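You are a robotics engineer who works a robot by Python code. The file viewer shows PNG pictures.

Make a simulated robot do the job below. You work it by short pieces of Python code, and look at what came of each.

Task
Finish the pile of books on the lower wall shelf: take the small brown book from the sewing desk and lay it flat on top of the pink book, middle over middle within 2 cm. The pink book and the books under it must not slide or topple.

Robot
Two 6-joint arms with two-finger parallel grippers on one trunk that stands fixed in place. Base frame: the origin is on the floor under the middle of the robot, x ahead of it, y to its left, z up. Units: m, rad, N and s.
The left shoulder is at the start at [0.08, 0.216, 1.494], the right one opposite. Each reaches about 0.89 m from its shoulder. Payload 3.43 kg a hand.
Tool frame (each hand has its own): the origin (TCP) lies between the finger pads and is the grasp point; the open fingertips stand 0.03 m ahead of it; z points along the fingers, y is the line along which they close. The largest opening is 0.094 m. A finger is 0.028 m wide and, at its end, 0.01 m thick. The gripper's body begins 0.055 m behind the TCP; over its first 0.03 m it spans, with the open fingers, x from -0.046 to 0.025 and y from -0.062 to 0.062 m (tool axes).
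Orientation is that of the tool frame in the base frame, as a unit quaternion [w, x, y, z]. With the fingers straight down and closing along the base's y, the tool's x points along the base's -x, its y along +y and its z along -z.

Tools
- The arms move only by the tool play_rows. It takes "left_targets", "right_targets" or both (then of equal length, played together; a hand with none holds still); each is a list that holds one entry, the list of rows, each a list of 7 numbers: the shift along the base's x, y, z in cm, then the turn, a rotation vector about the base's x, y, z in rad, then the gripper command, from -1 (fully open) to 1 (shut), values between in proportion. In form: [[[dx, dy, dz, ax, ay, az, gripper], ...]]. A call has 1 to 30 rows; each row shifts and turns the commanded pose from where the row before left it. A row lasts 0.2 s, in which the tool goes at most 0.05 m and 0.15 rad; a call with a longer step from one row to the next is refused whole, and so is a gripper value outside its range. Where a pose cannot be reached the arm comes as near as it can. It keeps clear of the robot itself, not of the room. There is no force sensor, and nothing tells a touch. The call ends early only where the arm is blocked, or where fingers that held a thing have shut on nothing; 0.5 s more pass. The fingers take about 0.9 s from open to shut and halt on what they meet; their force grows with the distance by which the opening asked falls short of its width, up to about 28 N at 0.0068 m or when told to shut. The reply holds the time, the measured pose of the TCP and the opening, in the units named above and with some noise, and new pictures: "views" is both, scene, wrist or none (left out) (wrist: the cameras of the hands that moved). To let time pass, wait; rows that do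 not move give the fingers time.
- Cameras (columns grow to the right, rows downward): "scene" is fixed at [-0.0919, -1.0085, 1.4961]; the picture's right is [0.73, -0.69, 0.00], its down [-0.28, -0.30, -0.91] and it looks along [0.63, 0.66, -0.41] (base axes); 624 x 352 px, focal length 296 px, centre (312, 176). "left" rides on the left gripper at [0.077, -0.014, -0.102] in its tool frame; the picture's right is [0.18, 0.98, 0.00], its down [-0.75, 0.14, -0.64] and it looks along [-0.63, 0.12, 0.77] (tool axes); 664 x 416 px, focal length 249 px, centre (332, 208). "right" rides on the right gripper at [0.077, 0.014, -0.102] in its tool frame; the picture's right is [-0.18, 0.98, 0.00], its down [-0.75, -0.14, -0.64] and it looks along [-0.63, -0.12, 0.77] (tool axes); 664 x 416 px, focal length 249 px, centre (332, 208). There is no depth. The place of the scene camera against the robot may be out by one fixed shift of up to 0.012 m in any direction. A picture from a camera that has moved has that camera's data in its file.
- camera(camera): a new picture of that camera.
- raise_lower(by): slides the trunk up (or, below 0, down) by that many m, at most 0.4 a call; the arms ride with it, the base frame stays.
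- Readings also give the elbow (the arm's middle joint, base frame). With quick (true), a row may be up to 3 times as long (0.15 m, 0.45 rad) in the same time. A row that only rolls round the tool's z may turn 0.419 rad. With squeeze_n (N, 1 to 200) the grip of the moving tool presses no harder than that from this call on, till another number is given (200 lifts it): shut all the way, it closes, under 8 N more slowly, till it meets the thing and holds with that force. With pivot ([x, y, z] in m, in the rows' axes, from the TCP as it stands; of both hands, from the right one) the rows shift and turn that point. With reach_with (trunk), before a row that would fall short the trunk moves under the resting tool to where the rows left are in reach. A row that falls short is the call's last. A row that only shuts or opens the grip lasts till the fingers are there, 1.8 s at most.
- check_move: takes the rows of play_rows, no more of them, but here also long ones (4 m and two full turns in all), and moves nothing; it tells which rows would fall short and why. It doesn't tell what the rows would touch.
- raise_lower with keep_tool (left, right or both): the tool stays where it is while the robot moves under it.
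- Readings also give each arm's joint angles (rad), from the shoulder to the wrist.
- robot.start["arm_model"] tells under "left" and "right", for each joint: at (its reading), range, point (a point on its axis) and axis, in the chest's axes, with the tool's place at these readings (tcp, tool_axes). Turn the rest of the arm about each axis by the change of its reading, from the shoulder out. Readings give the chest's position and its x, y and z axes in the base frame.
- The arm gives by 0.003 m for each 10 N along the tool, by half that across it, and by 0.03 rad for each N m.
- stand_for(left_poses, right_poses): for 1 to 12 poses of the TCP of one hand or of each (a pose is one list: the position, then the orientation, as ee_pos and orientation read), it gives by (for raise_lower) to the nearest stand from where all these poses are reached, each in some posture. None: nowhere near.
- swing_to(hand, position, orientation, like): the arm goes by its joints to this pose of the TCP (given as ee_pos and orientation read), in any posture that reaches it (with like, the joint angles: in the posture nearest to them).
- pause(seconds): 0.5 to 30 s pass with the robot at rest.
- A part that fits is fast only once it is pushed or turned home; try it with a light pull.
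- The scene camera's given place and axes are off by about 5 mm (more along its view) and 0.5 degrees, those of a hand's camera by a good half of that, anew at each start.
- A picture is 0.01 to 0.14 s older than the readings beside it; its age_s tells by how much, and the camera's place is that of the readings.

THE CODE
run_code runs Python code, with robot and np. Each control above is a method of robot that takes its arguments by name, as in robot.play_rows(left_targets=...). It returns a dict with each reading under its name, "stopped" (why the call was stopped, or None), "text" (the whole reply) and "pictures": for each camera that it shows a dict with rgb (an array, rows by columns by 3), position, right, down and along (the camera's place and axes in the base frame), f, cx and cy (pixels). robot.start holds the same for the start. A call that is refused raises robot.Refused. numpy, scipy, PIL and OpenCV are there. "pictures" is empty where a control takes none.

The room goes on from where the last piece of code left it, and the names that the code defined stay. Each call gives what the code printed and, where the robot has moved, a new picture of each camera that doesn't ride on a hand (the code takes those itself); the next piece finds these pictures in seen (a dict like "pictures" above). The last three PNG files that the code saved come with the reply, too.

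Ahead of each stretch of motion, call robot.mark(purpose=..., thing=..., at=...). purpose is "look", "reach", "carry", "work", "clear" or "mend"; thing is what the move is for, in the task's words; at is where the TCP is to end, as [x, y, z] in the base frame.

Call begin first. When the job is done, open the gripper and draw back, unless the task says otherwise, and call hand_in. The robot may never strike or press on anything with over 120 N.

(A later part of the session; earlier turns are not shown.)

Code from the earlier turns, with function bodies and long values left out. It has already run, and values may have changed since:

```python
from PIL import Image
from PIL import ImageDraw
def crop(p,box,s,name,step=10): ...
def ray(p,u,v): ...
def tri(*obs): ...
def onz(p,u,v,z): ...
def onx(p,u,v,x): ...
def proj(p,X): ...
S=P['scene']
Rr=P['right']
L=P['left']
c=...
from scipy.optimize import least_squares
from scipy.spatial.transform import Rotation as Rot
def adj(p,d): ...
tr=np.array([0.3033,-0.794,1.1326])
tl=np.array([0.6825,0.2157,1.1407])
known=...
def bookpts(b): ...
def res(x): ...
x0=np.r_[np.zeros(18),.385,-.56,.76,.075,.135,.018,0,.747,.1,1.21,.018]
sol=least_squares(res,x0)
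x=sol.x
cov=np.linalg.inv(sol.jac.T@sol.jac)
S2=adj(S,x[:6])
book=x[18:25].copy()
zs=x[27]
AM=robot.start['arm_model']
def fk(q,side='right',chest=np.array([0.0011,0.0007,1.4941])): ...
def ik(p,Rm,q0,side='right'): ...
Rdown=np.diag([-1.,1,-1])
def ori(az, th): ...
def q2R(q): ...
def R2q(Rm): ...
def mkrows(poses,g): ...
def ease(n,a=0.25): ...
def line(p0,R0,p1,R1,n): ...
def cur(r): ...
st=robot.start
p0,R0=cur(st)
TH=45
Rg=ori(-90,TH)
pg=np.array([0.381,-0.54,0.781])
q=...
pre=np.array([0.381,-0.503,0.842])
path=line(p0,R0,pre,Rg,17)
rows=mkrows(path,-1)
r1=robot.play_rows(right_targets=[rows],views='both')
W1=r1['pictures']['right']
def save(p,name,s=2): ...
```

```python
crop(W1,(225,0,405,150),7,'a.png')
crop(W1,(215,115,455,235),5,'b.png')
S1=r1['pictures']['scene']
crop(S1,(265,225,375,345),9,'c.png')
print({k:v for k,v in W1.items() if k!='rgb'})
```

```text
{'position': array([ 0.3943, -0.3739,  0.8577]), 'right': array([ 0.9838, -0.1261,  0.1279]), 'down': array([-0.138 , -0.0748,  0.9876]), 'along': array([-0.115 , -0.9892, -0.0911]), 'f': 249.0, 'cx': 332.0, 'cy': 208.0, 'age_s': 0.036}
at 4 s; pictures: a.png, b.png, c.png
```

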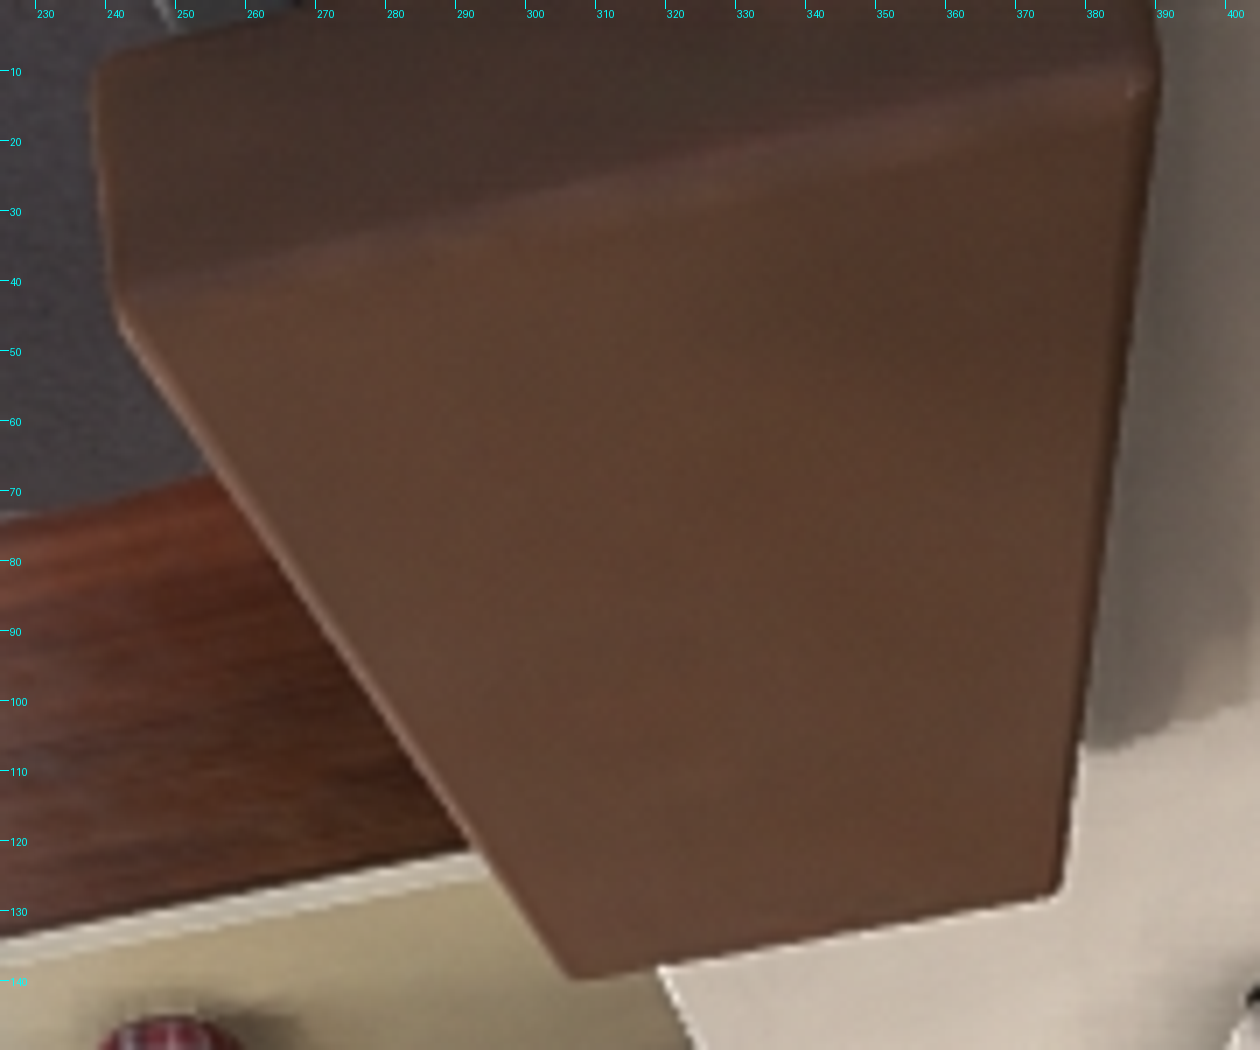

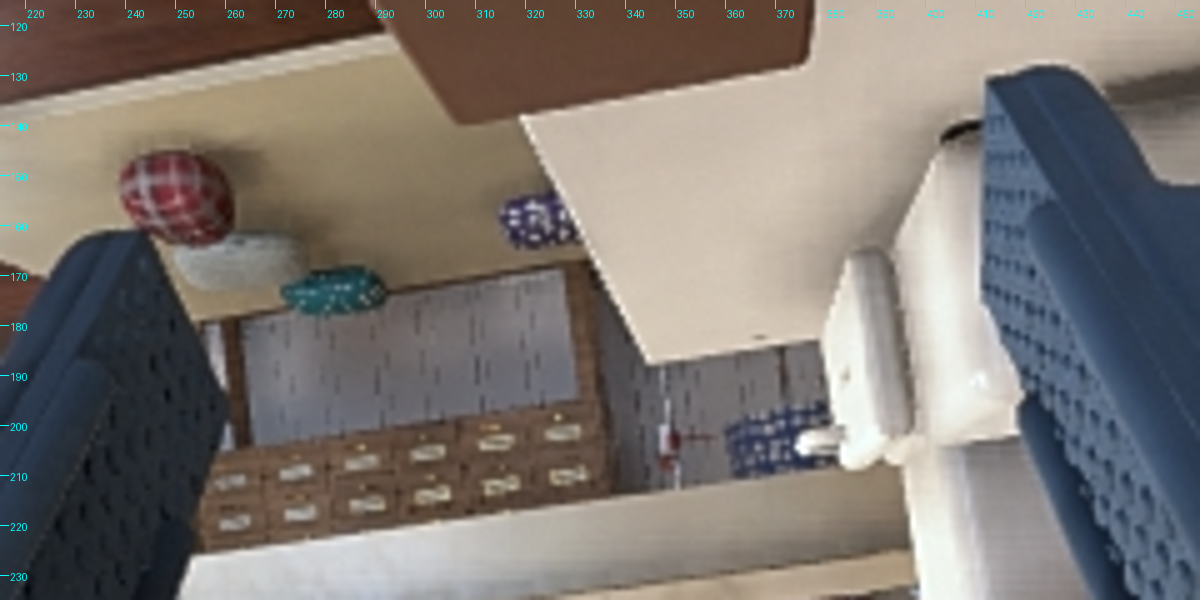

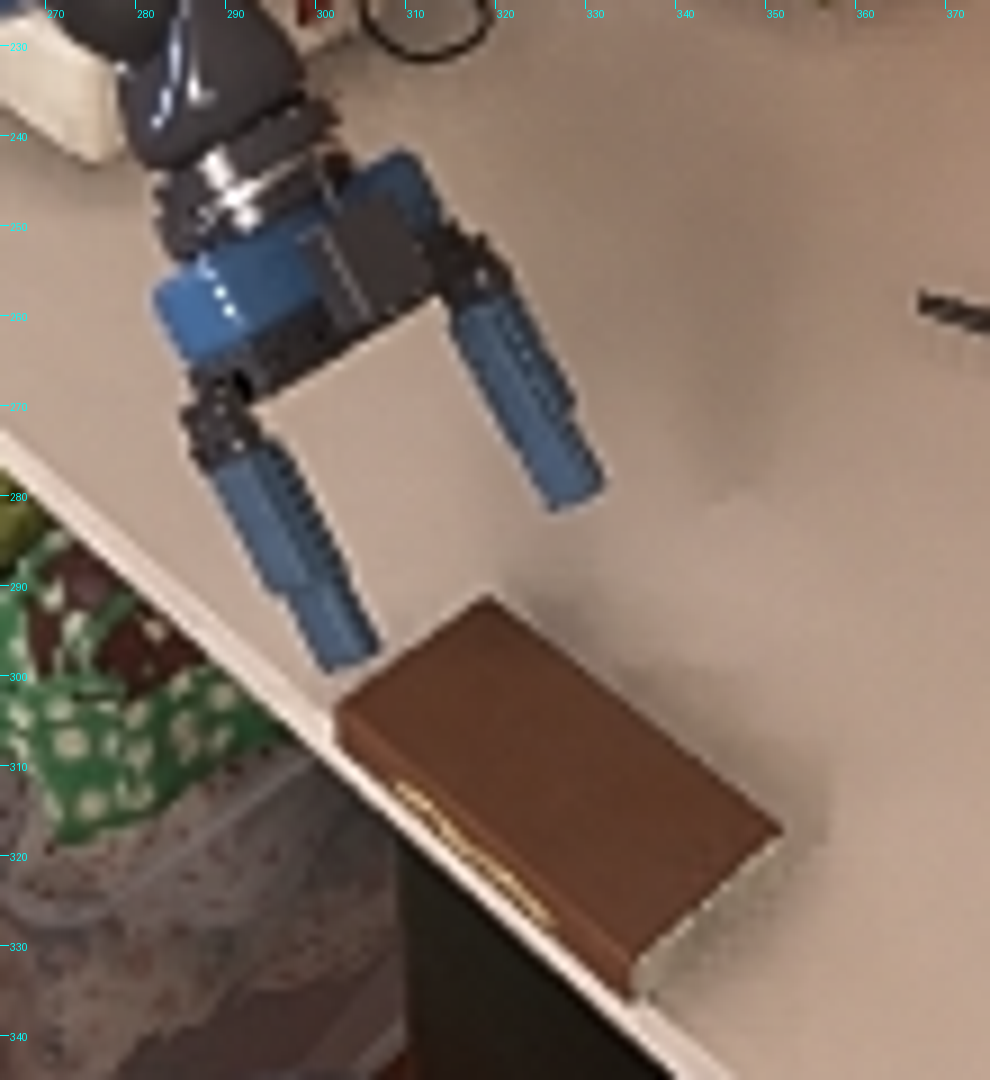

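```python
def adjc(p,d):
    M=np.array([p['right'],p['down'],p['along']]).T
    return adj(p,np.r_[M@d[:3],M@d[3:6]])
p1,R1=cur(r1)
ft=[([.014,.047,.03],(412,130)),([-.014,.047,.03],(411.3,174)),([.014,-.047,.03],(243.5,161)),([-.014,-.047,.03],(261,195))]
for t,uv in ft: print(proj(W1,p1+R1@t),proj(Rr,p0+R0@t),uv)
for t in [[.014,-.057,.03],[-.014,-.057,.03],[-.014,-.047,.03],[.014,.047,.03],[-.014,.047,.03],[-.014,.057,.03]]: print(t,proj(S2,p1+R1@t))
w1={'A':(240.5,43.5),'B':(391.5,9),'C':(376.7,127.8),'D':(306.3,140.3),'Ab':(237.3,8.5)}
known2=known+[(p1+R1@[0,-.052,.03],(304.4,298.7)),(p1+R1@[0,.052,.03],(329.4,280.5))]
def res2(x,useft=True):
    s=adj(S,x[:6]);r=adj(adjc(Rr,x[6:12]),x[29:35]);w=adj(adjc(W1,x[6:12]),x[35:41]);l=adj(L,x[12:18]);B=bookpts(x[18:25]);W=x[25:28];wt=x[28]
    o=list(x[:3]/0.008)+list(x[3:6]/0.007)+list(x[6:9]/0.0025)+list(x[9:12]/0.004)+list(x[12:15]/0.0025)+list(x[15:18]/0.004)
    o+=list(x[29:32]/.0005)+list(x[32:35]/.0015)+list(x[35:38]/.0005)+list(x[38:41]/.0015)
    for X,uv in known2:o+=list((proj(s,X)-uv)/0.8)
    for k,(a,b) in c.items():o+=list((proj(s,B[k])-a)/0.6)+list((proj(r,B[k])-b)/0.6)
    for k,a in w1.items():o+=list((proj(w,B[k])-a)/(1.5 if k[0] in 'AB' else .7))
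    if useft:
        for t,uv in ft:o+=list((proj(adjc(W1,x[6:12]),p1+R1@t)-uv)/2)
    o+=list((proj(s,W)-(279.8,109.2))/0.5)+list((proj(l,W)-(79,314))/2)
    o+=list((proj(s,W+[0,0,wt])-(279.8,105.5))/0.5)+list((proj(l,W+[0,0,wt])-(50,353))/2)
    o.append((onx(s,267,107.7,0.722)[2]-onx(s,620,191,0.722)[2])/0.004)
    return np.array(o)
for u in (False,True):
    sol=least_squares(res2,np.r_[x0,np.zeros(12)],args=(u,));x=sol.x;cov=np.linalg.inv(sol.jac.T@sol.jac)
    print(sol.cost,x[:6],x[6:12],x[12:18]);print(x[18:25],np.sqrt(np.diag(cov))[18:25]);print(x[25:29])
X2=x.copy();book=x[18:25].copy();S2=adj(S,x[:6]);dC=x[6:12].copy()
```

```text
[412.1613 134.718 ] [407.5927 133.2785] (412, 130)
[411.223  176.7391] [407.2808 175.8874] (411.3, 174)
[251.8149 162.1899] [245.9518 161.6413] (243.5, 161)
[267.9747 198.5244] [262.9869 198.3849] (261, 195)
[0.014, -0.057, 0.03] [301.6374 299.8913]
[-0.014, -0.057, 0.03] [306.1369 298.6634]
[-0.014, -0.047, 0.03] [308.7275 296.7719]
[0.014, 0.047, 0.03] [326.5652 281.8359]
[-0.014, 0.047, 0.03] [331.3248 280.2732]
[-0.014, 0.057, 0.03] [333.5567 278.6437]
11.036788185198354 [ 0.0027  0.0072 -0.007   0.0048  0.0014  0.002 ] [ 0.0009 -0.0008  0.0024 -0.0011 -0.0011 -0.0003] [ 0.0006 -0.      0.0018 -0.0004 -0.0008  0.0001]
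[ 0.3846 -0.5561  0.7595  0.0736  0.1395  0.0185  0.0022] [0.001  0.0011 0.0015 0.0007 0.0009 0.0008 0.0045]
[0.7435 0.1034 1.2146 0.0169]
14.9557780335474 [ 0.0032  0.0077 -0.0095  0.0047 -0.0018  0.0026] [ 0.0024  0.0007  0.005  -0.0003 -0.0014 -0.0019] [ 0.0007 -0.0001  0.0019 -0.0004 -0.0009  0.0002]
[ 0.3854 -0.5573  0.7616  0.073   0.1384  0.0183  0.003 ] [0.0007 0.0009 0.0009 0.0006 0.0008 0.0008 0.0043]
[0.7435 0.1035 1.2148 0.0169]
at 4 s; pictures: none, as the robot has not moved
```

```python
def avgpic(cam,n=6):
    rs=[robot.camera(camera=cam) for _ in range(n)]
    ps=[r['pictures'][cam] for r in rs];q=dict(ps[0])
    for k in ['position','right','down','along']: q[k]=np.mean([p[k] for p in ps],axis=0)
    q['rgb']=np.mean([p['rgb'].astype(float) for p in ps],axis=0).round().astype(np.uint8)
    print(cam,'pos sd',np.std([p['position'] for p in ps],axis=0),'dir sd',np.std([p['along'] for p in ps],axis=0))
    return q,rs
W1old=W1
W1,rs=avgpic('right',8)
print(rs[0].keys(),rs[0]['text'])
print({k:v for k,v in W1.items() if k!='rgb'})
print('cam in commanded tool',Rg.T@(W1['position']-pre),Rg.T@W1['right'],Rg.T@W1['down'],Rg.T@W1['along'])
print('start',R0.T@(Rr['position']-p0),R0.T@Rr['right'],R0.T@Rr['down'],R0.T@Rr['along'])
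for t,uv in ft: print(proj(W1,pre+Rg@t),uv)
```

```text
right pos sd [0. 0. 0.] dir sd [0. 0. 0.]
dict_keys(['stopped', 'text', 'taken', 'pictures']) taken
{'position': array([ 0.3943, -0.3739,  0.8577]), 'right': array([ 0.9838, -0.1261,  0.1279]), 'down': array([-0.138 , -0.0748,  0.9876]), 'along': array([-0.115 , -0.9892, -0.0911]), 'f': 249.0, 'cx': 332.0, 'cy': 208.0, 'age_s': 0.036}
cam in commanded tool [ 0.0802  0.0133 -0.1024] [-0.1796  0.9838 -0.0013] [-0.7512 -0.138  -0.6454] [-0.6351 -0.115   0.7639]
start [ 0.0771  0.0163 -0.1007] [-0.185   0.9827 -0.0032] [-0.7525 -0.1437 -0.6427] [-0.6321 -0.1165  0.7661]
[412.2185 135.8136] (412, 130)
[411.1095 177.3317] (411.3, 174)
[253.0276 162.5321] (243.5, 161)
[268.8513 198.5468] (261, 195)
at 4 s; pictures: none, as the robot has not moved
```

```python
mount=np.array([0.077,0.014,-0.102])
Mc=np.array([[-0.182,0.9833,-0.001],[-0.752,-0.14,-0.644],[-0.6335,-0.1165,0.765]]).T
U,_,Vt=np.linalg.svd(Mc);Mc=U@Vt
def camat(p,Rm,pic):
    q=dict(pic);q['position']=p+Rm@mount;M=Rm@Mc;q['right'],q['down'],q['along']=M.T;return q
def blend(r,pic):
    p,Rm=cur(r);a=camat(p,Rm,pic);q=dict(pic)
    q['position']=0.6*a['position']+0.4*pic['position']
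    for k in ['right','down','along']: q[k]=(a[k]+pic[k])/2
    return q
T0=camat(np.zeros(3),np.eye(3),W1)
for t,uv in ft: print(proj(T0,t),uv)
Rb=blend(st,Rr);W1b=blend(r1,W1)
def res3(x,useft=True):
    s=adj(S,x[:6]);r=adj(adjc(Rb,x[6:12]),x[29:35]);w=adj(adjc(W1b,x[6:12]),x[35:41]);l=adj(L,x[12:18]);B=bookpts(x[18:25]);W=x[25:28];wt=x[28]
    o=list(x[:3]/0.008)+list(x[3:6]/0.007)+list(x[6:9]/0.0025)+list(x[9:12]/0.004)+list(x[12:15]/0.0025)+list(x[15:18]/0.004)
    o+=list(x[29:32]/.0007)+list(x[32:35]/.0015)+list(x[35:38]/.0007)+list(x[38:41]/.0015)
    for X,uv in known2:o+=list((proj(s,X)-uv)/0.8)
    for k,(a,b) in c.items():o+=list((proj(s,B[k])-a)/0.6)+list((proj(r,B[k])-b)/0.6)
    for k,a in w1.items():o+=list((proj(w,B[k])-a)/(1.5 if k[0] in 'AB' else .7))
    if useft:
        for t,uv in ft:o+=list((proj(adjc(T0,x[6:12]),t)-uv)/2)
    o+=list((proj(s,W)-(279.8,109.2))/0.5)+list((proj(l,W)-(79,314))/2)
    o+=list((proj(s,W+[0,0,wt])-(279.8,105.5))/0.5)+list((proj(l,W+[0,0,wt])-(50,353))/2)
    o.append((onx(s,267,107.7,0.722)[2]-onx(s,620,191,0.722)[2])/0.004)
    return np.array(o)
for u in (False,True):
    sol=least_squares(res3,np.r_[x0,np.zeros(12)],args=(u,));x=sol.x;cov=np.linalg.inv(sol.jac.T@sol.jac)
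    print(sol.cost,x[:6],x[6:12],x[12:18]);print(x[18:25],np.sqrt(np.diag(cov))[18:25]);print(x[25:29])
X2=x.copy();book=x[18:25].copy();S2=adj(S,x[:6]);dC=x[6:12].copy();dS=x[:6].copy()
# reach at the pile, by check_move
for az in (55,60,63,66,70):
    d=np.array([np.cos(np.radians(az)),np.sin(np.radians(az)),0])
    pp=np.array([.805,-.005,1.299])-0.02*d
    ps=[(p1,R1),(np.array([.45,-.45,1.15]),ori(-45,TH)),(np.array([.58,-.2,1.38]),ori(20,TH)),(pp+[0,0,.05],ori(az,TH)),(pp,ori(az,TH))]
    print(az,robot.check_move(right_targets=[mkrows(ps,-1)])['text'])
```

```text
[411.5502 131.2229] (412, 130)
[410.6354 173.8984] (411.3, 174)
[250.1469 159.0353] (243.5, 161)
[266.5666 195.9147] (261, 195)
10.957242309414013 [ 0.0022  0.0073 -0.0074  0.0043  0.0001  0.0019] [ 0.0007 -0.0009  0.0022 -0.0008 -0.0002  0.0006] [ 0.0007 -0.      0.0019 -0.0004 -0.0008  0.0002]
[ 0.3848 -0.5568  0.7603  0.0736  0.1396  0.0185  0.0032] [0.0011 0.0011 0.0016 0.0007 0.0009 0.0008 0.0045]
[0.7435 0.1034 1.2147 0.0169]
13.413652926468279 [ 0.0022  0.0077 -0.0084  0.0039 -0.0015  0.002 ] [ 0.0016 -0.0009  0.0042 -0.001  -0.0003  0.0001] [ 0.0007 -0.0001  0.0019 -0.0004 -0.0008  0.0002]
[ 0.3853 -0.5576  0.7609  0.0732  0.1388  0.0184  0.0034] [0.0008 0.0009 0.001  0.0006 0.0008 0.0008 0.0044]
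[0.7436 0.1034 1.2147 0.0169]
55 right hand would fall short: row 2, 3 (row 2: joint 5 at its end (1 is at the shoulder); short by 0.091 m and 0.279 rad; another posture of the arm reaches the last pose; with reach_with the robot looks for a place from which the rows are in reach)
60 right hand would fall short: row 2, 3 (row 2: joint 5 at its end (1 is at the shoulder); short by 0.091 m and 0.279 rad; another posture of the arm reaches the last pose; with reach_with the robot looks for a place from which the rows are in reach)
63 right hand would fall short: row 2, 3 (row 2: joint 5 at its end (1 is at the shoulder); short by 0.091 m and 0.279 rad; another posture of the arm reaches the last pose; with reach_with the robot looks for a place from which the rows are in reach)
66 right hand would fall short: row 2, 3 (row 2: joint 5 at its end (1 is at the shoulder); short by 0.091 m and 0.279 rad; another posture of the arm reaches the last pose; with reach_with the robot looks for a place from which the rows are in reach)
70 right hand would fall short: row 2, 3 (row 2: joint 5 at its end (1 is at the shoulder); short by 0.091 m and 0.279 rad; another posture of the arm reaches the last pose; with reach_with the robot looks for a place from which the rows are in reach)
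at 4 s; pictures: scene
```

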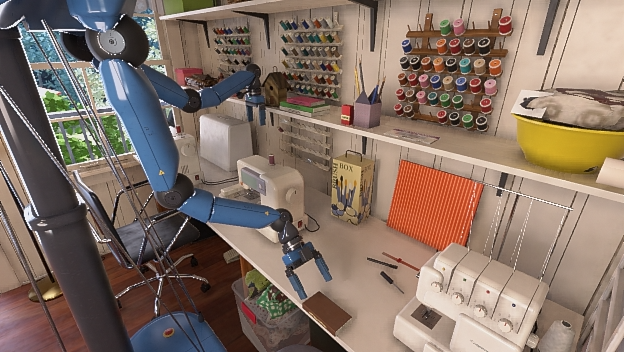

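```python
def fromwrist(w,az,th=None):
    Rm=ori(az,TH if th is None else th);return np.array(w)+Rm[:,2]*0.205,Rm
zdesk=book[2]-book[5]
low=0.03*np.cos(np.radians(TH))+0.014*np.sin(np.radians(TH))
pg=np.array([0.385,book[1]+0.0113+0.008,zdesk+low+0.0025]);print(zdesk,low,pg)
for az in (55,60,63,66,70):
    d=np.array([np.cos(np.radians(az)),np.sin(np.radians(az)),0])
    pp=np.array([.805,-.005,1.299])-0.02*d
    ps=[(p1,R1),(pg,Rg),fromwrist([.42,-.39,1.05],-80),fromwrist([.52,-.36,1.3],-30),fromwrist([.58,-.26,1.48],30),(pp+[-.03,0,.05],ori(az,TH)),(pp,ori(az,TH))]
    print(az,robot.check_move(right_targets=[mkrows(ps,-1)])['text'])
print([p for p,_ in ps])
```

```text
0.7425304747053533 0.031112698372208092 [ 0.385  -0.5383  0.7761]
55 every row is in reach
60 every row is in reach
63 every row is in reach
66 every row is in reach
70 every row is in reach
[array([ 0.3808, -0.5017,  0.8419]), array([ 0.385 , -0.5383,  0.7761]), array([ 0.4452, -0.5328,  0.905 ]), array([ 0.6455, -0.4325,  1.155 ]), array([ 0.7055, -0.1875,  1.335 ]), array([ 0.7682, -0.0238,  1.349 ]), array([ 0.7982, -0.0238,  1.299 ])]
at 4 s; pictures: scene
```

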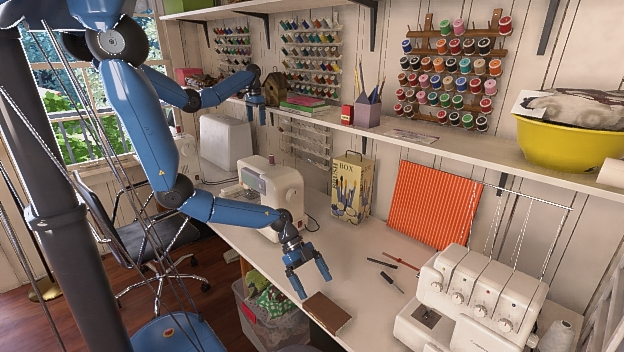

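```python
pg=np.array([0.385,-0.5385,0.7766])
robot.mark(purpose='reach',thing='small brown book',at=pg.tolist())
rows=mkrows(line(pre,Rg,pg,Rg,6),-1)
r2=robot.play_rows(right_targets=[rows],views='both')
print(r2['text'])
W2=r2['pictures']['right'];save(W2,'a.png')
W2b=adjc(blend(r2,W2),dC)
print({k:proj(W2b,v) for k,v in bookpts(book).items()})
crop(r2['pictures']['scene'],(265,235,375,350),9,'c.png')
```

```text
clock: 5.6
left_ee_pos: [0.6828, 0.2157, 1.1702]
left_orientation: [0.0, 0.001, 1.0, 0.001]
left_gripper_width: 0.0939
left_joint angles: [0.0, 0.85, 0.0, 1.133, -0.002, -1.983, -0.002]
left_elbow: [0.376, 0.2142, 1.2801]
right_ee_pos: [0.385, -0.5366, 0.7755]
right_orientation: [0.271, 0.652, 0.654, -0.272]
right_gripper_width: 0.094
right_joint angles: [0.524, 0.279, 0.0, 0.579, -1.115, -0.75, 1.861]
right_elbow: [0.1953, -0.2842, 1.1559]
right joints allow a turn about the tool's z of: [1.047, -4.887]
trunk travel left (down, up): [-0.825, 0.015]
chest position: [0.001, 0.0009, 1.4941]
chest axes: [[1.0, 0.0, -0.0002], [0.0, 1.0, 0.0], [0.0002, 0.0, 1.0]]
{'A': array([194.3077, 156.3975]), 'B': array([422.0046, 115.7783]), 'C': array([384.5062, 187.9745]), 'D': array([300.771 , 200.3413]), 'Ab': array([189.9894, 103.4862]), 'Bb': array([412.1456,  57.7055]), 'Cb': array([381.3125, 166.8649]), 'Db': array([298.3326, 179.9608])}
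at 6 s; pictures: scene, a.png, c.png
```

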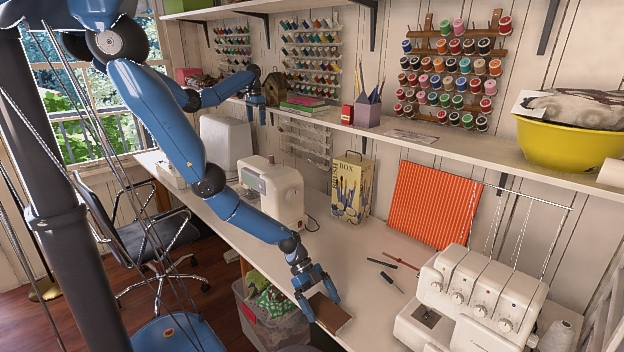

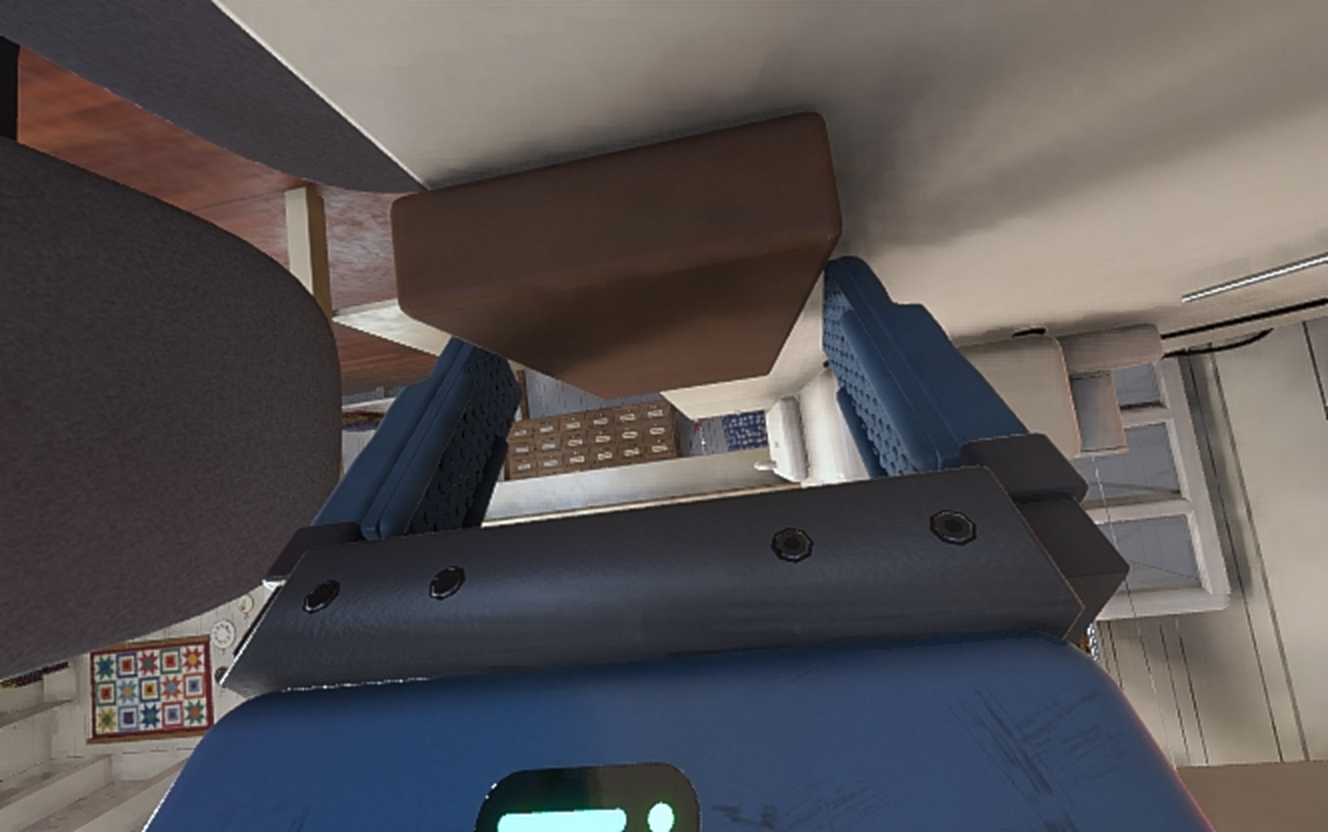

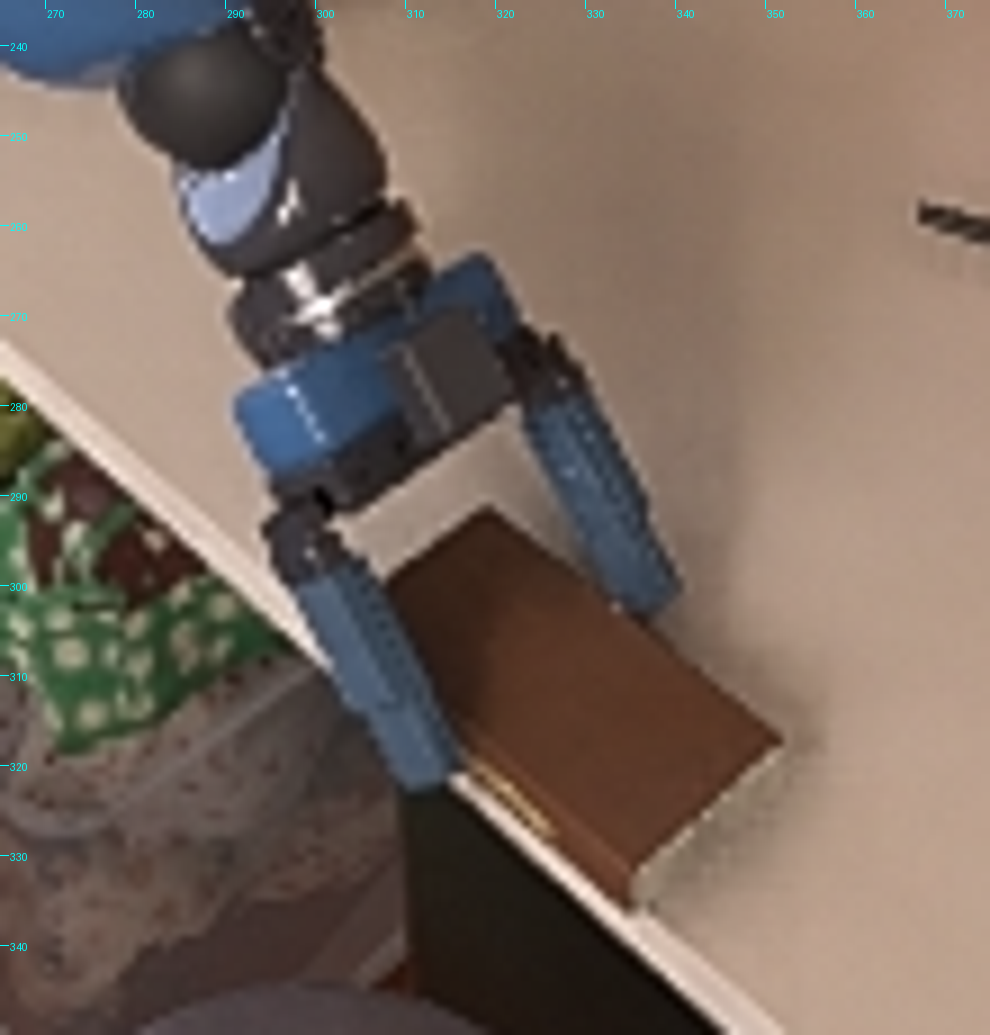

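```python
r3=robot.play_rows(right_targets=[[[0,0,0,0,0,0,1]]],views='both')
print(r3['text'])
W3=r3['pictures']['right'];save(W3,'a.png')
crop(W3,(180,40,460,220),5,'b.png')
```

```text
clock: 6.8
left_ee_pos: [0.6829, 0.2157, 1.1704]
left_orientation: [0.0, 0.001, 1.0, 0.001]
left_gripper_width: 0.0939
left_joint angles: [0.0, 0.85, 0.0, 1.133, -0.002, -1.983, -0.002]
left_elbow: [0.3767, 0.2141, 1.2834]
right_ee_pos: [0.386, -0.5378, 0.7752]
right_orientation: [0.271, 0.651, 0.655, -0.27]
right_gripper_width: 0.0746
right_joint angles: [0.525, 0.283, 0.0, 0.571, -1.119, -0.749, 1.864]
right_elbow: [0.1983, -0.2838, 1.1575]
right joints allow a turn about the tool's z of: [1.047, -4.887]
trunk travel left (down, up): [-0.825, 0.015]
chest position: [0.0011, 0.0008, 1.4941]
chest axes: [[1.0, 0.0, -0.0003], [0.0, 1.0, 0.0], [0.0003, 0.0, 1.0]]
at 7 s; pictures: scene, a.png, b.png
```

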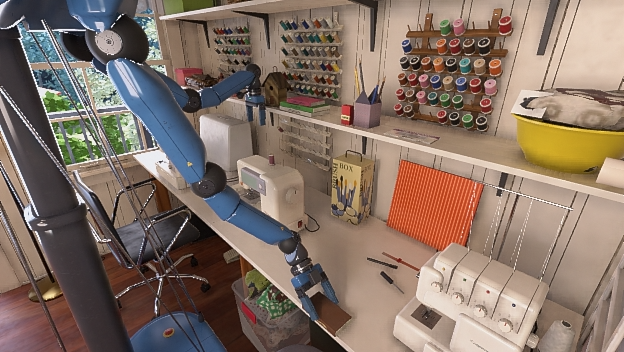

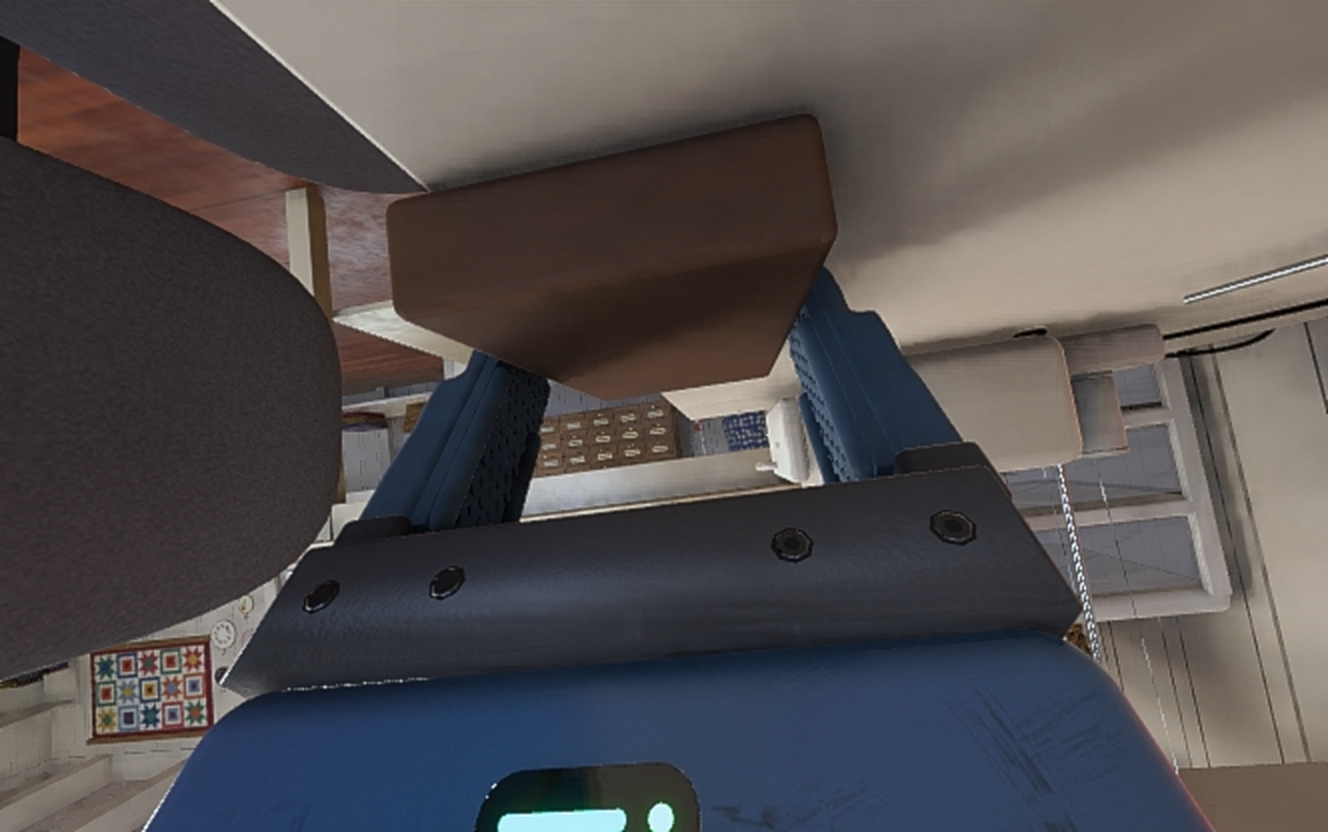

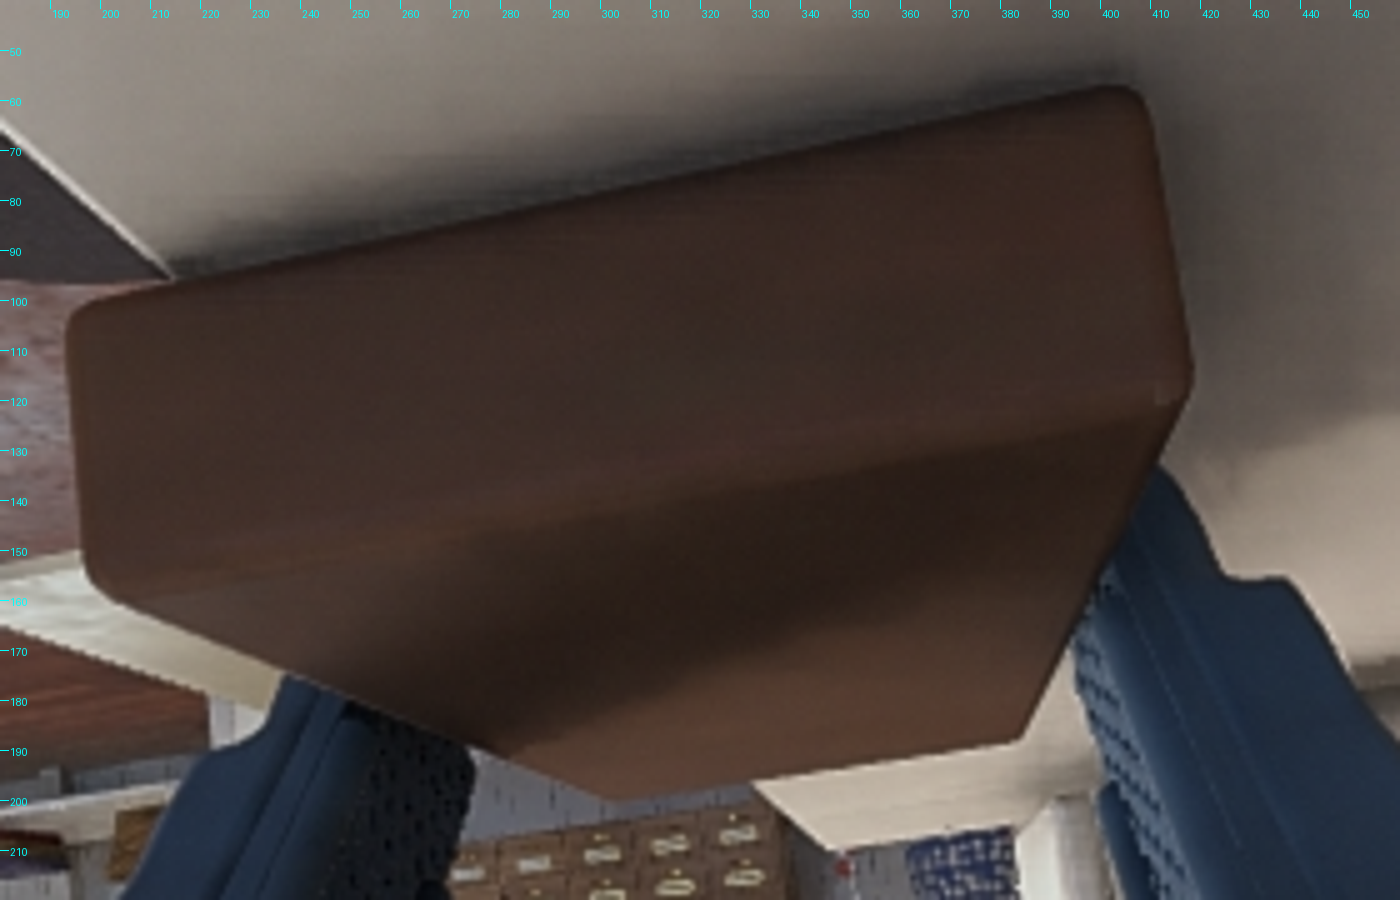

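```python
from scipy.interpolate import PchipInterpolator, CubicSpline
pgm=np.array([0.3855,-0.5374,0.7754])
bk=book.copy();bk[0]=pgm[0];bk[3]=0.075
BT={k:Rg.T@(v-pgm) for k,v in bookpts(bk).items()}
bc_tool=Rg.T@(np.array([pgm[0],book[1],zdesk])-pgm)
hand=[v for v in BT.values()]+[np.array([x_,y_,z_]) for x_ in(-.046,.03) for y_ in(-.068,.068) for z_ in(-.055,-.11)]+[np.array([x_,y_,.03]) for x_ in(-.014,.014) for y_ in(-.057,.057)]+[mount+np.array([a,b,c_]) for a in(0,.035) for b in(-.02,.02) for c_ in(-.03,.015)]
boxes={'sew':([.47,-.23,.74],[.67,.31,1.07]),'shelf':([.72,-1.2,1.19],[.96,1,1.216]),'red':([.74,-.31,1.21],[.79,-.27,1.29]),'cup':([.77,-.42,1.21],[.9,-.25,1.46]),'pile':([.735,-.125,1.21],[.87,.105,1.268]),'bird':([.74,.13,1.21],[.87,.26,1.42]),'over':([.44,-1.05,.74],[.75,-.72,1.05]),'left':([.58,.14,1.14],[.735,.29,1.43]),'brush':([.74,-.36,.74],[.95,-.1,1.08]),'spool':([.885,-.1,1.25],[.96,.25,1.65])}
def clear(p,Rm):
    X=np.array([p+Rm@h for h in hand]);o={}
    for k,(a,b) in boxes.items(): o[k]=np.min(np.linalg.norm(np.maximum(0,np.maximum(np.array(a)-X,X-np.array(b))),axis=1))
    k=min(o,key=o.get);return k,round(float(o[k]),3)
def spline(wps,n,a=0.2):
    wps=np.array(wps,float)
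    def met(W): 
        d=np.diff(W,axis=0);return np.r_[0,np.cumsum(np.hypot(np.linalg.norm(d[:,:3],axis=1)/0.05,np.radians(d[:,3])/0.15))]
    u=met(wps);f=PchipInterpolator(u,wps);uu=np.linspace(0,u[-1],800);s=met(f(uu))
    Wn=f(np.interp(ease(n,a)*s[-1],s,uu))
    return [(w[:3],ori(w[3],TH)) for w in Wn],Wn
wps=[[*pg,-90],[.392,-.535,.835,-87],[.50,-.47,.98,-42],[.59,-.33,1.13,8],[.635,-.17,1.28,46],[.675,-.05,1.365,64]]
path,Wn=spline(wps,30)
q=r3['right_joint angles']
for (p,Rm),w in zip(path,Wn):
    q,e=ik(p,Rm,q);print(w,q,round(e,4),clear(p,Rm))
rows=mkrows(path,1)
print(np.max(np.linalg.norm(np.array(rows)[:,:3],axis=1)),np.max(np.linalg.norm(np.array(rows)[:,3:6],axis=1)))
print(robot.check_move(right_targets=[rows])['text'])
pink0=[onz(S2,*uv,1.265) for uv in [(286.8,98.7),(311,103),(325,100.5),(301,96.3)]]
im=Image.fromarray(W3['rgb']).resize((1328,832));d=ImageDraw.Draw(im)
for (p,Rm),col in [(path[-1],'red'),((np.array([.797,-.023,1.345]),ori(66,TH)),'yellow'),((np.array([.69,-.07,1.39]),ori(64,TH)),'cyan')]:
    cam=adjc(camat(p,Rm,W3),dC);pts=[tuple(proj(cam,X)*2) for X in pink0];d.line(pts+pts[:1],fill=col,width=2);print(col,np.array(pts)/2)
im.save('a.png')
```

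```text
[  0.385   -0.5385   0.7766 -90.    ] [ 0.5317  0.28    0.      0.5818 -1.1087 -0.749   1.8503] 0.0 ('over', 0.094)
[  0.3853  -0.5384   0.7809 -89.8545] [ 0.5314  0.2573  0.      0.6375 -1.0783 -0.7626  1.8065] 0.0 ('over', 0.094)
[  0.3864  -0.5378   0.7936 -89.3844] [ 0.5303  0.2047  0.      0.7715 -1.0085 -0.7987  1.7024] 0.0 ('over', 0.094)
[  0.3886  -0.5367   0.8146 -88.4302] [ 0.5279  0.1431  0.      0.9402 -0.9276 -0.8495  1.5727] 0.0 ('over', 0.096)
[  0.3937  -0.5341   0.8418 -86.2707] [ 0.5226  0.0849  0.      1.1144 -0.8502 -0.8998  1.4311] 0.0 ('over', 0.099)
[  0.4045  -0.5288   0.8691 -81.903 ] [ 0.5124  0.0396  0.      1.2633 -0.7793 -0.9253  1.2814] 0.0 ('over', 0.108)
[  0.4204  -0.5207   0.894  -75.5472] [ 0.4997  0.0078  0.      1.3827 -0.7032 -0.9251  1.1189] 0.0 ('over', 0.108)
[  0.439   -0.5109   0.9152 -68.1348] [ 0.4885 -0.0118  0.      1.4732 -0.616  -0.9094  0.9477] 0.0 ('over', 0.112)
[  0.4576  -0.5002   0.9336 -60.5376] [ 0.4806 -0.0216  0.      1.5424 -0.5174 -0.8927  0.7732] 0.0 ('over', 0.123)
[  0.4758  -0.4887   0.9512 -52.8971] [ 0.4755 -0.0245  0.      1.6014 -0.4065 -0.8856  0.5932] 0.0 ('sew', 0.123)
[  0.4929  -0.4761   0.9703 -45.3305] [ 0.4719 -0.0223  0.      1.6587 -0.2879 -0.898   0.412 ] 0.0 ('sew', 0.124)
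[  0.5082  -0.462    0.9923 -37.9738] [ 0.4674 -0.0163  0.      1.7211 -0.1713 -0.9365  0.241 ] 0.0 ('sew', 0.117)
[  0.5229  -0.4455   1.0139 -30.6758] [ 0.459  -0.0043  0.      1.7754 -0.0647 -0.9886  0.0895] 0.0 ('sew', 0.107)
[  0.5369  -0.4271   1.0348 -23.4231] [ 0.4467  0.014   0.      1.8207  0.0308 -1.0502 -0.0423] 0.0 ('sew', 0.098)
[  0.5504  -0.4072   1.0553 -16.2326] [ 0.431   0.0385  0.      1.8579  0.1158 -1.1195 -0.1556] 0.0 ('sew', 0.094)
[ 0.563  -0.3859  1.076  -9.1176] [ 0.412   0.0692  0.      1.8882  0.1913 -1.1949 -0.2518] 0.0 ('sew', 0.083)
[ 0.5747 -0.3637  1.0972 -2.0908] [ 0.3904  0.1061  0.      1.9123  0.259  -1.275  -0.3327] 0.0 ('brush', 0.074)
[ 0.5854 -0.3408  1.1193  4.8327] [ 0.3664  0.1495  0.      1.931   0.3205 -1.3591 -0.3995] 0.0 ('sew', 0.056)
[ 0.5949 -0.3174  1.1427 11.6345] [ 0.3405  0.199   0.      1.9452  0.3774 -1.4461 -0.4532] 0.0 ('sew', 0.051)
[ 0.6027 -0.2931  1.1671 18.3038] [ 0.3118  0.2529  0.      1.9552  0.4307 -1.5332 -0.4944] 0.0 ('shelf', 0.043)
[ 0.6096 -0.2677  1.1921 24.8236] [ 0.2791  0.3119  0.      1.9585  0.481  -1.6171 -0.5242] 0.0 ('shelf', 0.018)
[ 0.6161 -0.2413  1.2174 31.1763] [ 0.242   0.3763  0.      1.9523  0.5285 -1.6946 -0.5443] 0.0 ('shelf', 0.008)
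[ 0.623  -0.2135  1.2429 37.3407] [ 0.2003  0.4462  0.      1.9339  0.5729 -1.7629 -0.5572] 0.0 ('shelf', 0.003)
[ 0.6308 -0.1843  1.2682 43.2875] [ 0.1539  0.5217  0.      1.9003  0.6134 -1.8192 -0.5661] 0.0 ('shelf', 0.019)
[ 0.6402 -0.1534  1.2931 48.9614] [ 0.1031  0.6025  0.      1.8485  0.6479 -1.861  -0.5745] 0.0 ('pile', 0.008)
[ 0.65   -0.1233  1.3155 53.8503] [ 0.0529  0.68    0.      1.785   0.6724 -1.8857 -0.5838] 0.0 ('pile', 0.015)
[ 0.6586 -0.0975  1.3334 57.6448] [ 0.0106  0.7459  0.      1.7215  0.6877 -1.8969 -0.5945] 0.0 ('pile', 0.033)
[ 0.6657 -0.077   1.3473 60.4821] [-0.0225  0.7989  0.      1.6644  0.6969 -1.9003 -0.6057] 0.0 ('pile', 0.046)
[ 0.6708 -0.0621  1.3572 62.4534] [-0.0461  0.8377  0.      1.6193  0.7022 -1.8999 -0.6154] 0.0 ('pile', 0.056)
[ 0.6739 -0.053   1.363  63.6158] [-0.0601  0.8615  0.      1.5904  0.7049 -1.8986 -0.6221] 0.0 ('pile', 0.062)
[ 0.675 -0.05   1.365 64.   ] [-0.0648  0.8695  0.      1.5805  0.7057 -1.898  -0.6245] 0.0 ('pile', 0.064)
4.076268039639719 0.13335141109451545
every row is in reach
red [[314.7873 128.6723]
 [157.3616  63.4277]
 [112.8068 114.3864]
 [264.3052 152.4132]]
yellow [[ 418.8037   93.7427]
 [ 265.7373 -141.7202]
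 [ 130.5385   34.4184]
 [ 325.5888  132.7941]]
cyan [[332.604  108.6509]
 [199.2729  32.4198]
 [147.6096  87.7103]
 [280.9031 134.8065]]
at 7 s; pictures: scene, a.png
```

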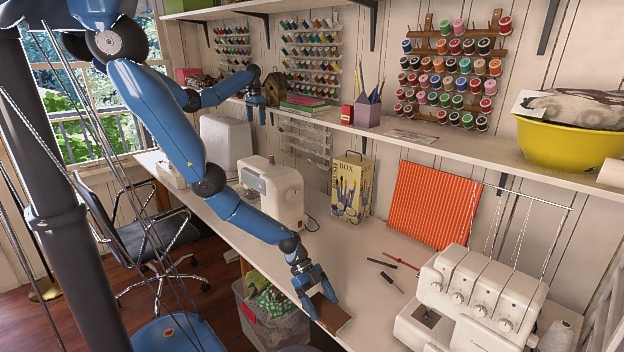

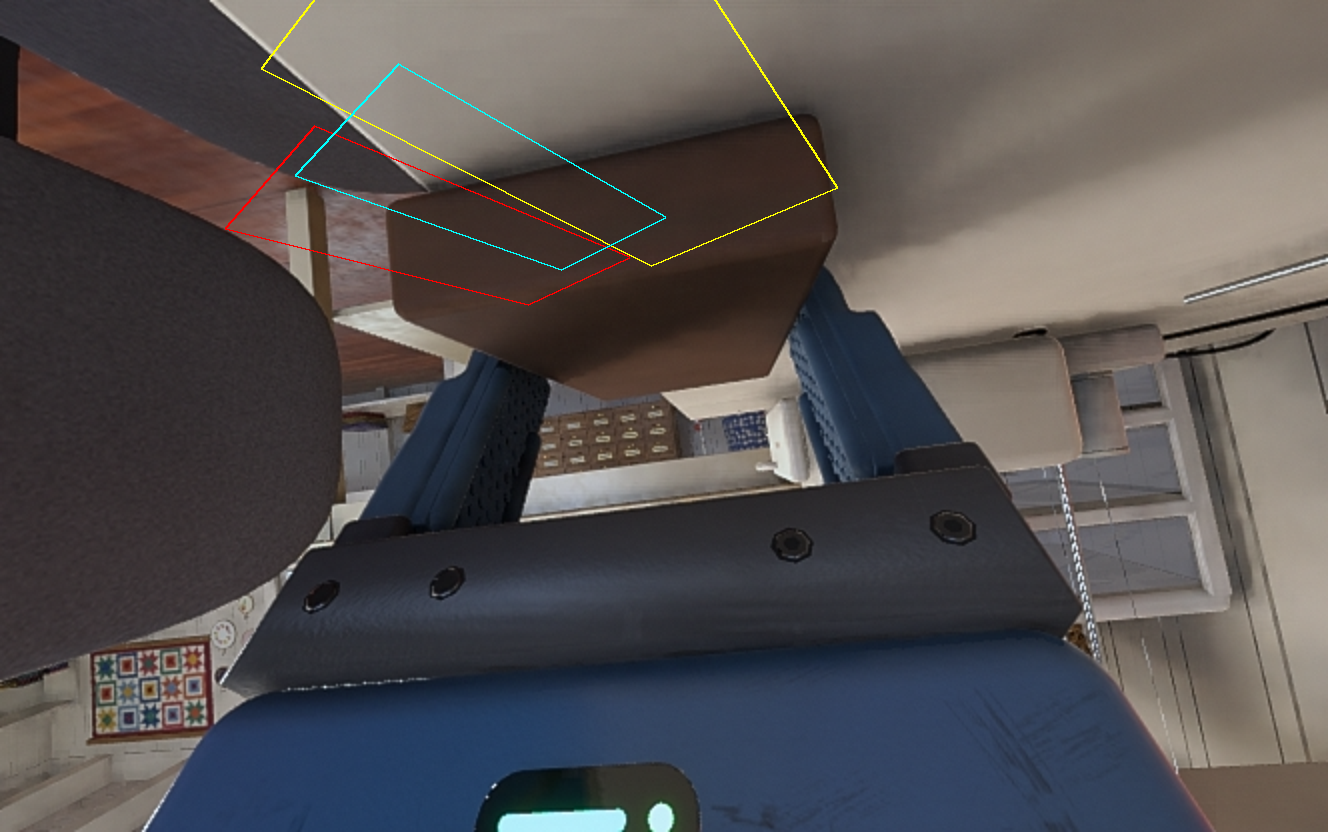

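```python
wps=[[*pg,-90],[.390,-.535,.835,-87],[.475,-.47,1.0,-48],[.535,-.355,1.185,-8],[.578,-.215,1.33,27],[.685,-.065,1.378,60]]
path,Wn=spline(wps,30)
q=r3['right_joint angles']
for (p,Rm),w in zip(path,Wn):
    q,e=ik(p,Rm,q);print(w,q,round(e,4),clear(p,Rm))
rows=mkrows(path,1)
print(np.max(np.linalg.norm(np.array(rows)[:,:3],axis=1)),np.max(np.linalg.norm(np.array(rows)[:,3:6],axis=1)))
print(robot.check_move(right_targets=[rows])['text'])
```

```text
[  0.385   -0.5385   0.7766 -90.    ] [ 0.5317  0.28    0.      0.5818 -1.1087 -0.749   1.8503] 0.0 ('over', 0.094)
[  0.3852  -0.5384   0.7809 -89.8505] [ 0.5316  0.2569  0.      0.6381 -1.0782 -0.7625  1.8061] 0.0 ('over', 0.094)
[  0.3859  -0.5379   0.7936 -89.3659] [ 0.5312  0.2032  0.      0.7734 -1.0083 -0.7981  1.7012] 0.0 ('over', 0.094)
[  0.3876  -0.5367   0.8145 -88.3893] [ 0.5296  0.14    0.      0.9437 -0.9274 -0.848   1.5706] 0.0 ('over', 0.096)
[  0.3912  -0.5342   0.842  -86.3347] [ 0.5261  0.0782  0.      1.1236 -0.8484 -0.8998  1.4269] 0.0 ('over', 0.099)
[  0.3996  -0.5287   0.8716 -82.3134] [ 0.5173  0.0266  0.      1.287  -0.7743 -0.9345  1.2741] 0.0 ('over', 0.108)
[  0.4132  -0.5198   0.9003 -76.3505] [ 0.5037 -0.0125  0.      1.4256 -0.6964 -0.9489  1.1102] 0.0 ('over', 0.112)
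[  0.4295  -0.5087   0.926  -69.3204] [ 0.4894 -0.0389  0.      1.5371 -0.6104 -0.9509  0.9414] 0.0 ('over', 0.115)
[  0.4459  -0.4967   0.9494 -62.1081] [ 0.4776 -0.055   0.      1.6284 -0.517  -0.9534  0.7738] 0.0 ('sew', 0.123)
[  0.4615  -0.4837   0.9732 -54.9173] [ 0.4683 -0.064   0.      1.7124 -0.4161 -0.9682  0.6061] 0.0 ('sew', 0.123)
[  0.475   -0.47     1.0001 -47.981 ] [ 0.4609 -0.0677  0.      1.8004 -0.3128 -1.0067  0.4437] 0.0 ('sew', 0.121)
[  0.4864  -0.4549   1.0299 -41.3697] [ 0.4529 -0.0649  0.      1.8913 -0.2162 -1.0697  0.2976] 0.0 ('sew', 0.11)
[  0.4968  -0.4382   1.0602 -34.8797] [ 0.4422 -0.053   0.      1.9751 -0.1291 -1.1473  0.1715] 0.0 ('sew', 0.108)
[  0.5065  -0.4202   1.0905 -28.4751] [ 0.4289 -0.031   0.      2.0503 -0.0511 -1.2359  0.0649] 0.0 ('sew', 0.109)
[  0.5156  -0.401    1.1205 -22.118 ] [ 0.4129  0.0016  0.      2.1156  0.0195 -1.3325 -0.0237] 0.0 ('sew', 0.109)
[  0.5245  -0.3807   1.1501 -15.7694] [ 0.3945  0.045   0.      2.1696  0.0849 -1.4337 -0.0962] 0.0 ('sew', 0.11)
[ 0.5331 -0.3597  1.1789 -9.3891] [ 0.3737  0.0987  0.      2.2107  0.1478 -1.5359 -0.1547] 0.0 ('shelf', 0.096)
[ 0.5412 -0.3377  1.2075 -3.0502] [ 0.3501  0.1615  0.      2.2411  0.2087 -1.6384 -0.1988] 0.0 ('shelf', 0.087)
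[ 0.5479 -0.3146  1.2369  3.0985] [ 0.3223  0.2324  0.      2.2645  0.2669 -1.7421 -0.226 ] 0.0 ('shelf', 0.08)
[ 0.5542 -0.2902  1.2658  9.1933] [ 0.2902  0.3099  0.      2.2757  0.325  -1.8391 -0.2406] 0.0 ('shelf', 0.073)
[ 0.5611 -0.2645  1.2928 15.3699] [ 0.2535  0.3902  0.      2.2704  0.3846 -1.9216 -0.2479] 0.0 ('shelf', 0.076)
[ 0.5695 -0.2374  1.316  21.7519] [ 0.2125  0.4677  0.      2.2446  0.4449 -1.9813 -0.256 ] 0.0 ('red', 0.08)
[ 0.5806 -0.209   1.333  28.4088] [ 0.1686  0.5339  0.      2.1951  0.5029 -2.0071 -0.2762] 0.0006 ('shelf', 0.094)
[ 0.5959 -0.1803  1.3467 35.0173] [ 0.1233  0.5982  0.      2.1195  0.5536 -2.0071 -0.3092] 0.0016 ('pile', 0.072)
[ 0.6148 -0.1516  1.3587 41.448 ] [ 0.077   0.6728  0.      2.0173  0.5939 -2.0061 -0.3523] 0.0 ('pile', 0.064)
[ 0.6346 -0.1252  1.3677 47.2171] [ 0.0371  0.7385  0.      1.9047  0.6256 -1.9835 -0.4067] 0.0 ('pile', 0.068)
[ 0.652  -0.1036  1.3731 51.8654] [ 0.0061  0.7934  0.      1.7984  0.6476 -1.9571 -0.4617] 0.0 ('pile', 0.072)
[ 0.6662 -0.0867  1.3761 55.4432] [-0.017   0.8373  0.      1.7066  0.6626 -1.9321 -0.5112] 0.0 ('pile', 0.075)
[ 0.6766 -0.0747  1.3774 57.9805] [-0.033   0.8695  0.      1.6358  0.6722 -1.9119 -0.5504] 0.0 ('pile', 0.077)
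[ 0.6829 -0.0674  1.3779 59.496 ] [-0.0423  0.8893  0.      1.591   0.6776 -1.8989 -0.5755] 0.0 ('pile', 0.077)
[ 0.685 -0.065  1.378 60.   ] [-0.0454  0.896   0.      1.5756  0.6794 -1.8944 -0.5841] 0.0 ('pile', 0.077)
3.8321790799073114 0.12587773004275057
every row is in reach
at 7 s; pictures: scene
```

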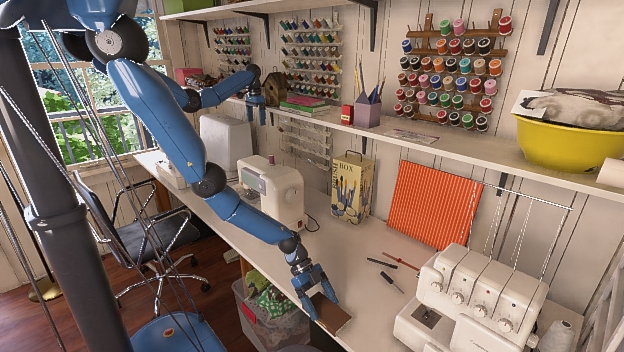

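```python
wps=[[*pg,-90],[.390,-.535,.835,-87],[.478,-.47,1.0,-48],[.544,-.355,1.182,-9],[.595,-.215,1.325,25],[.70,-.06,1.378,59]]
path,Wn=spline(wps,30)
q=r3['right_joint angles'];J=[];C=[]
for (p,Rm),w in zip(path,Wn):
    q,e=ik(p,Rm,q);J.append(q);C.append(clear(p,Rm)[1])
rows=mkrows(path,1)
t=robot.check_move(right_targets=[rows])['text']
print(np.min(np.array(J)[:,5]),min(C),t)
if np.min(np.array(J)[:,5])>-1.965 and min(C)>=0.05 and 'every row' in t:
    robot.mark(purpose='carry',thing='small brown book',at=[0.797,-0.023,1.299])
    r4=robot.play_rows(right_targets=[rows],views='both')
    print(r4['text'],r4['stopped'])
    W4=r4['pictures']['right'];save(W4,'a.png')
    crop(r4['pictures']['scene'],(225,40,385,140),8,'b.png')
```

```text
-1.9707338737958673 0.057 every row is in reach
at 7 s; pictures: scene
```

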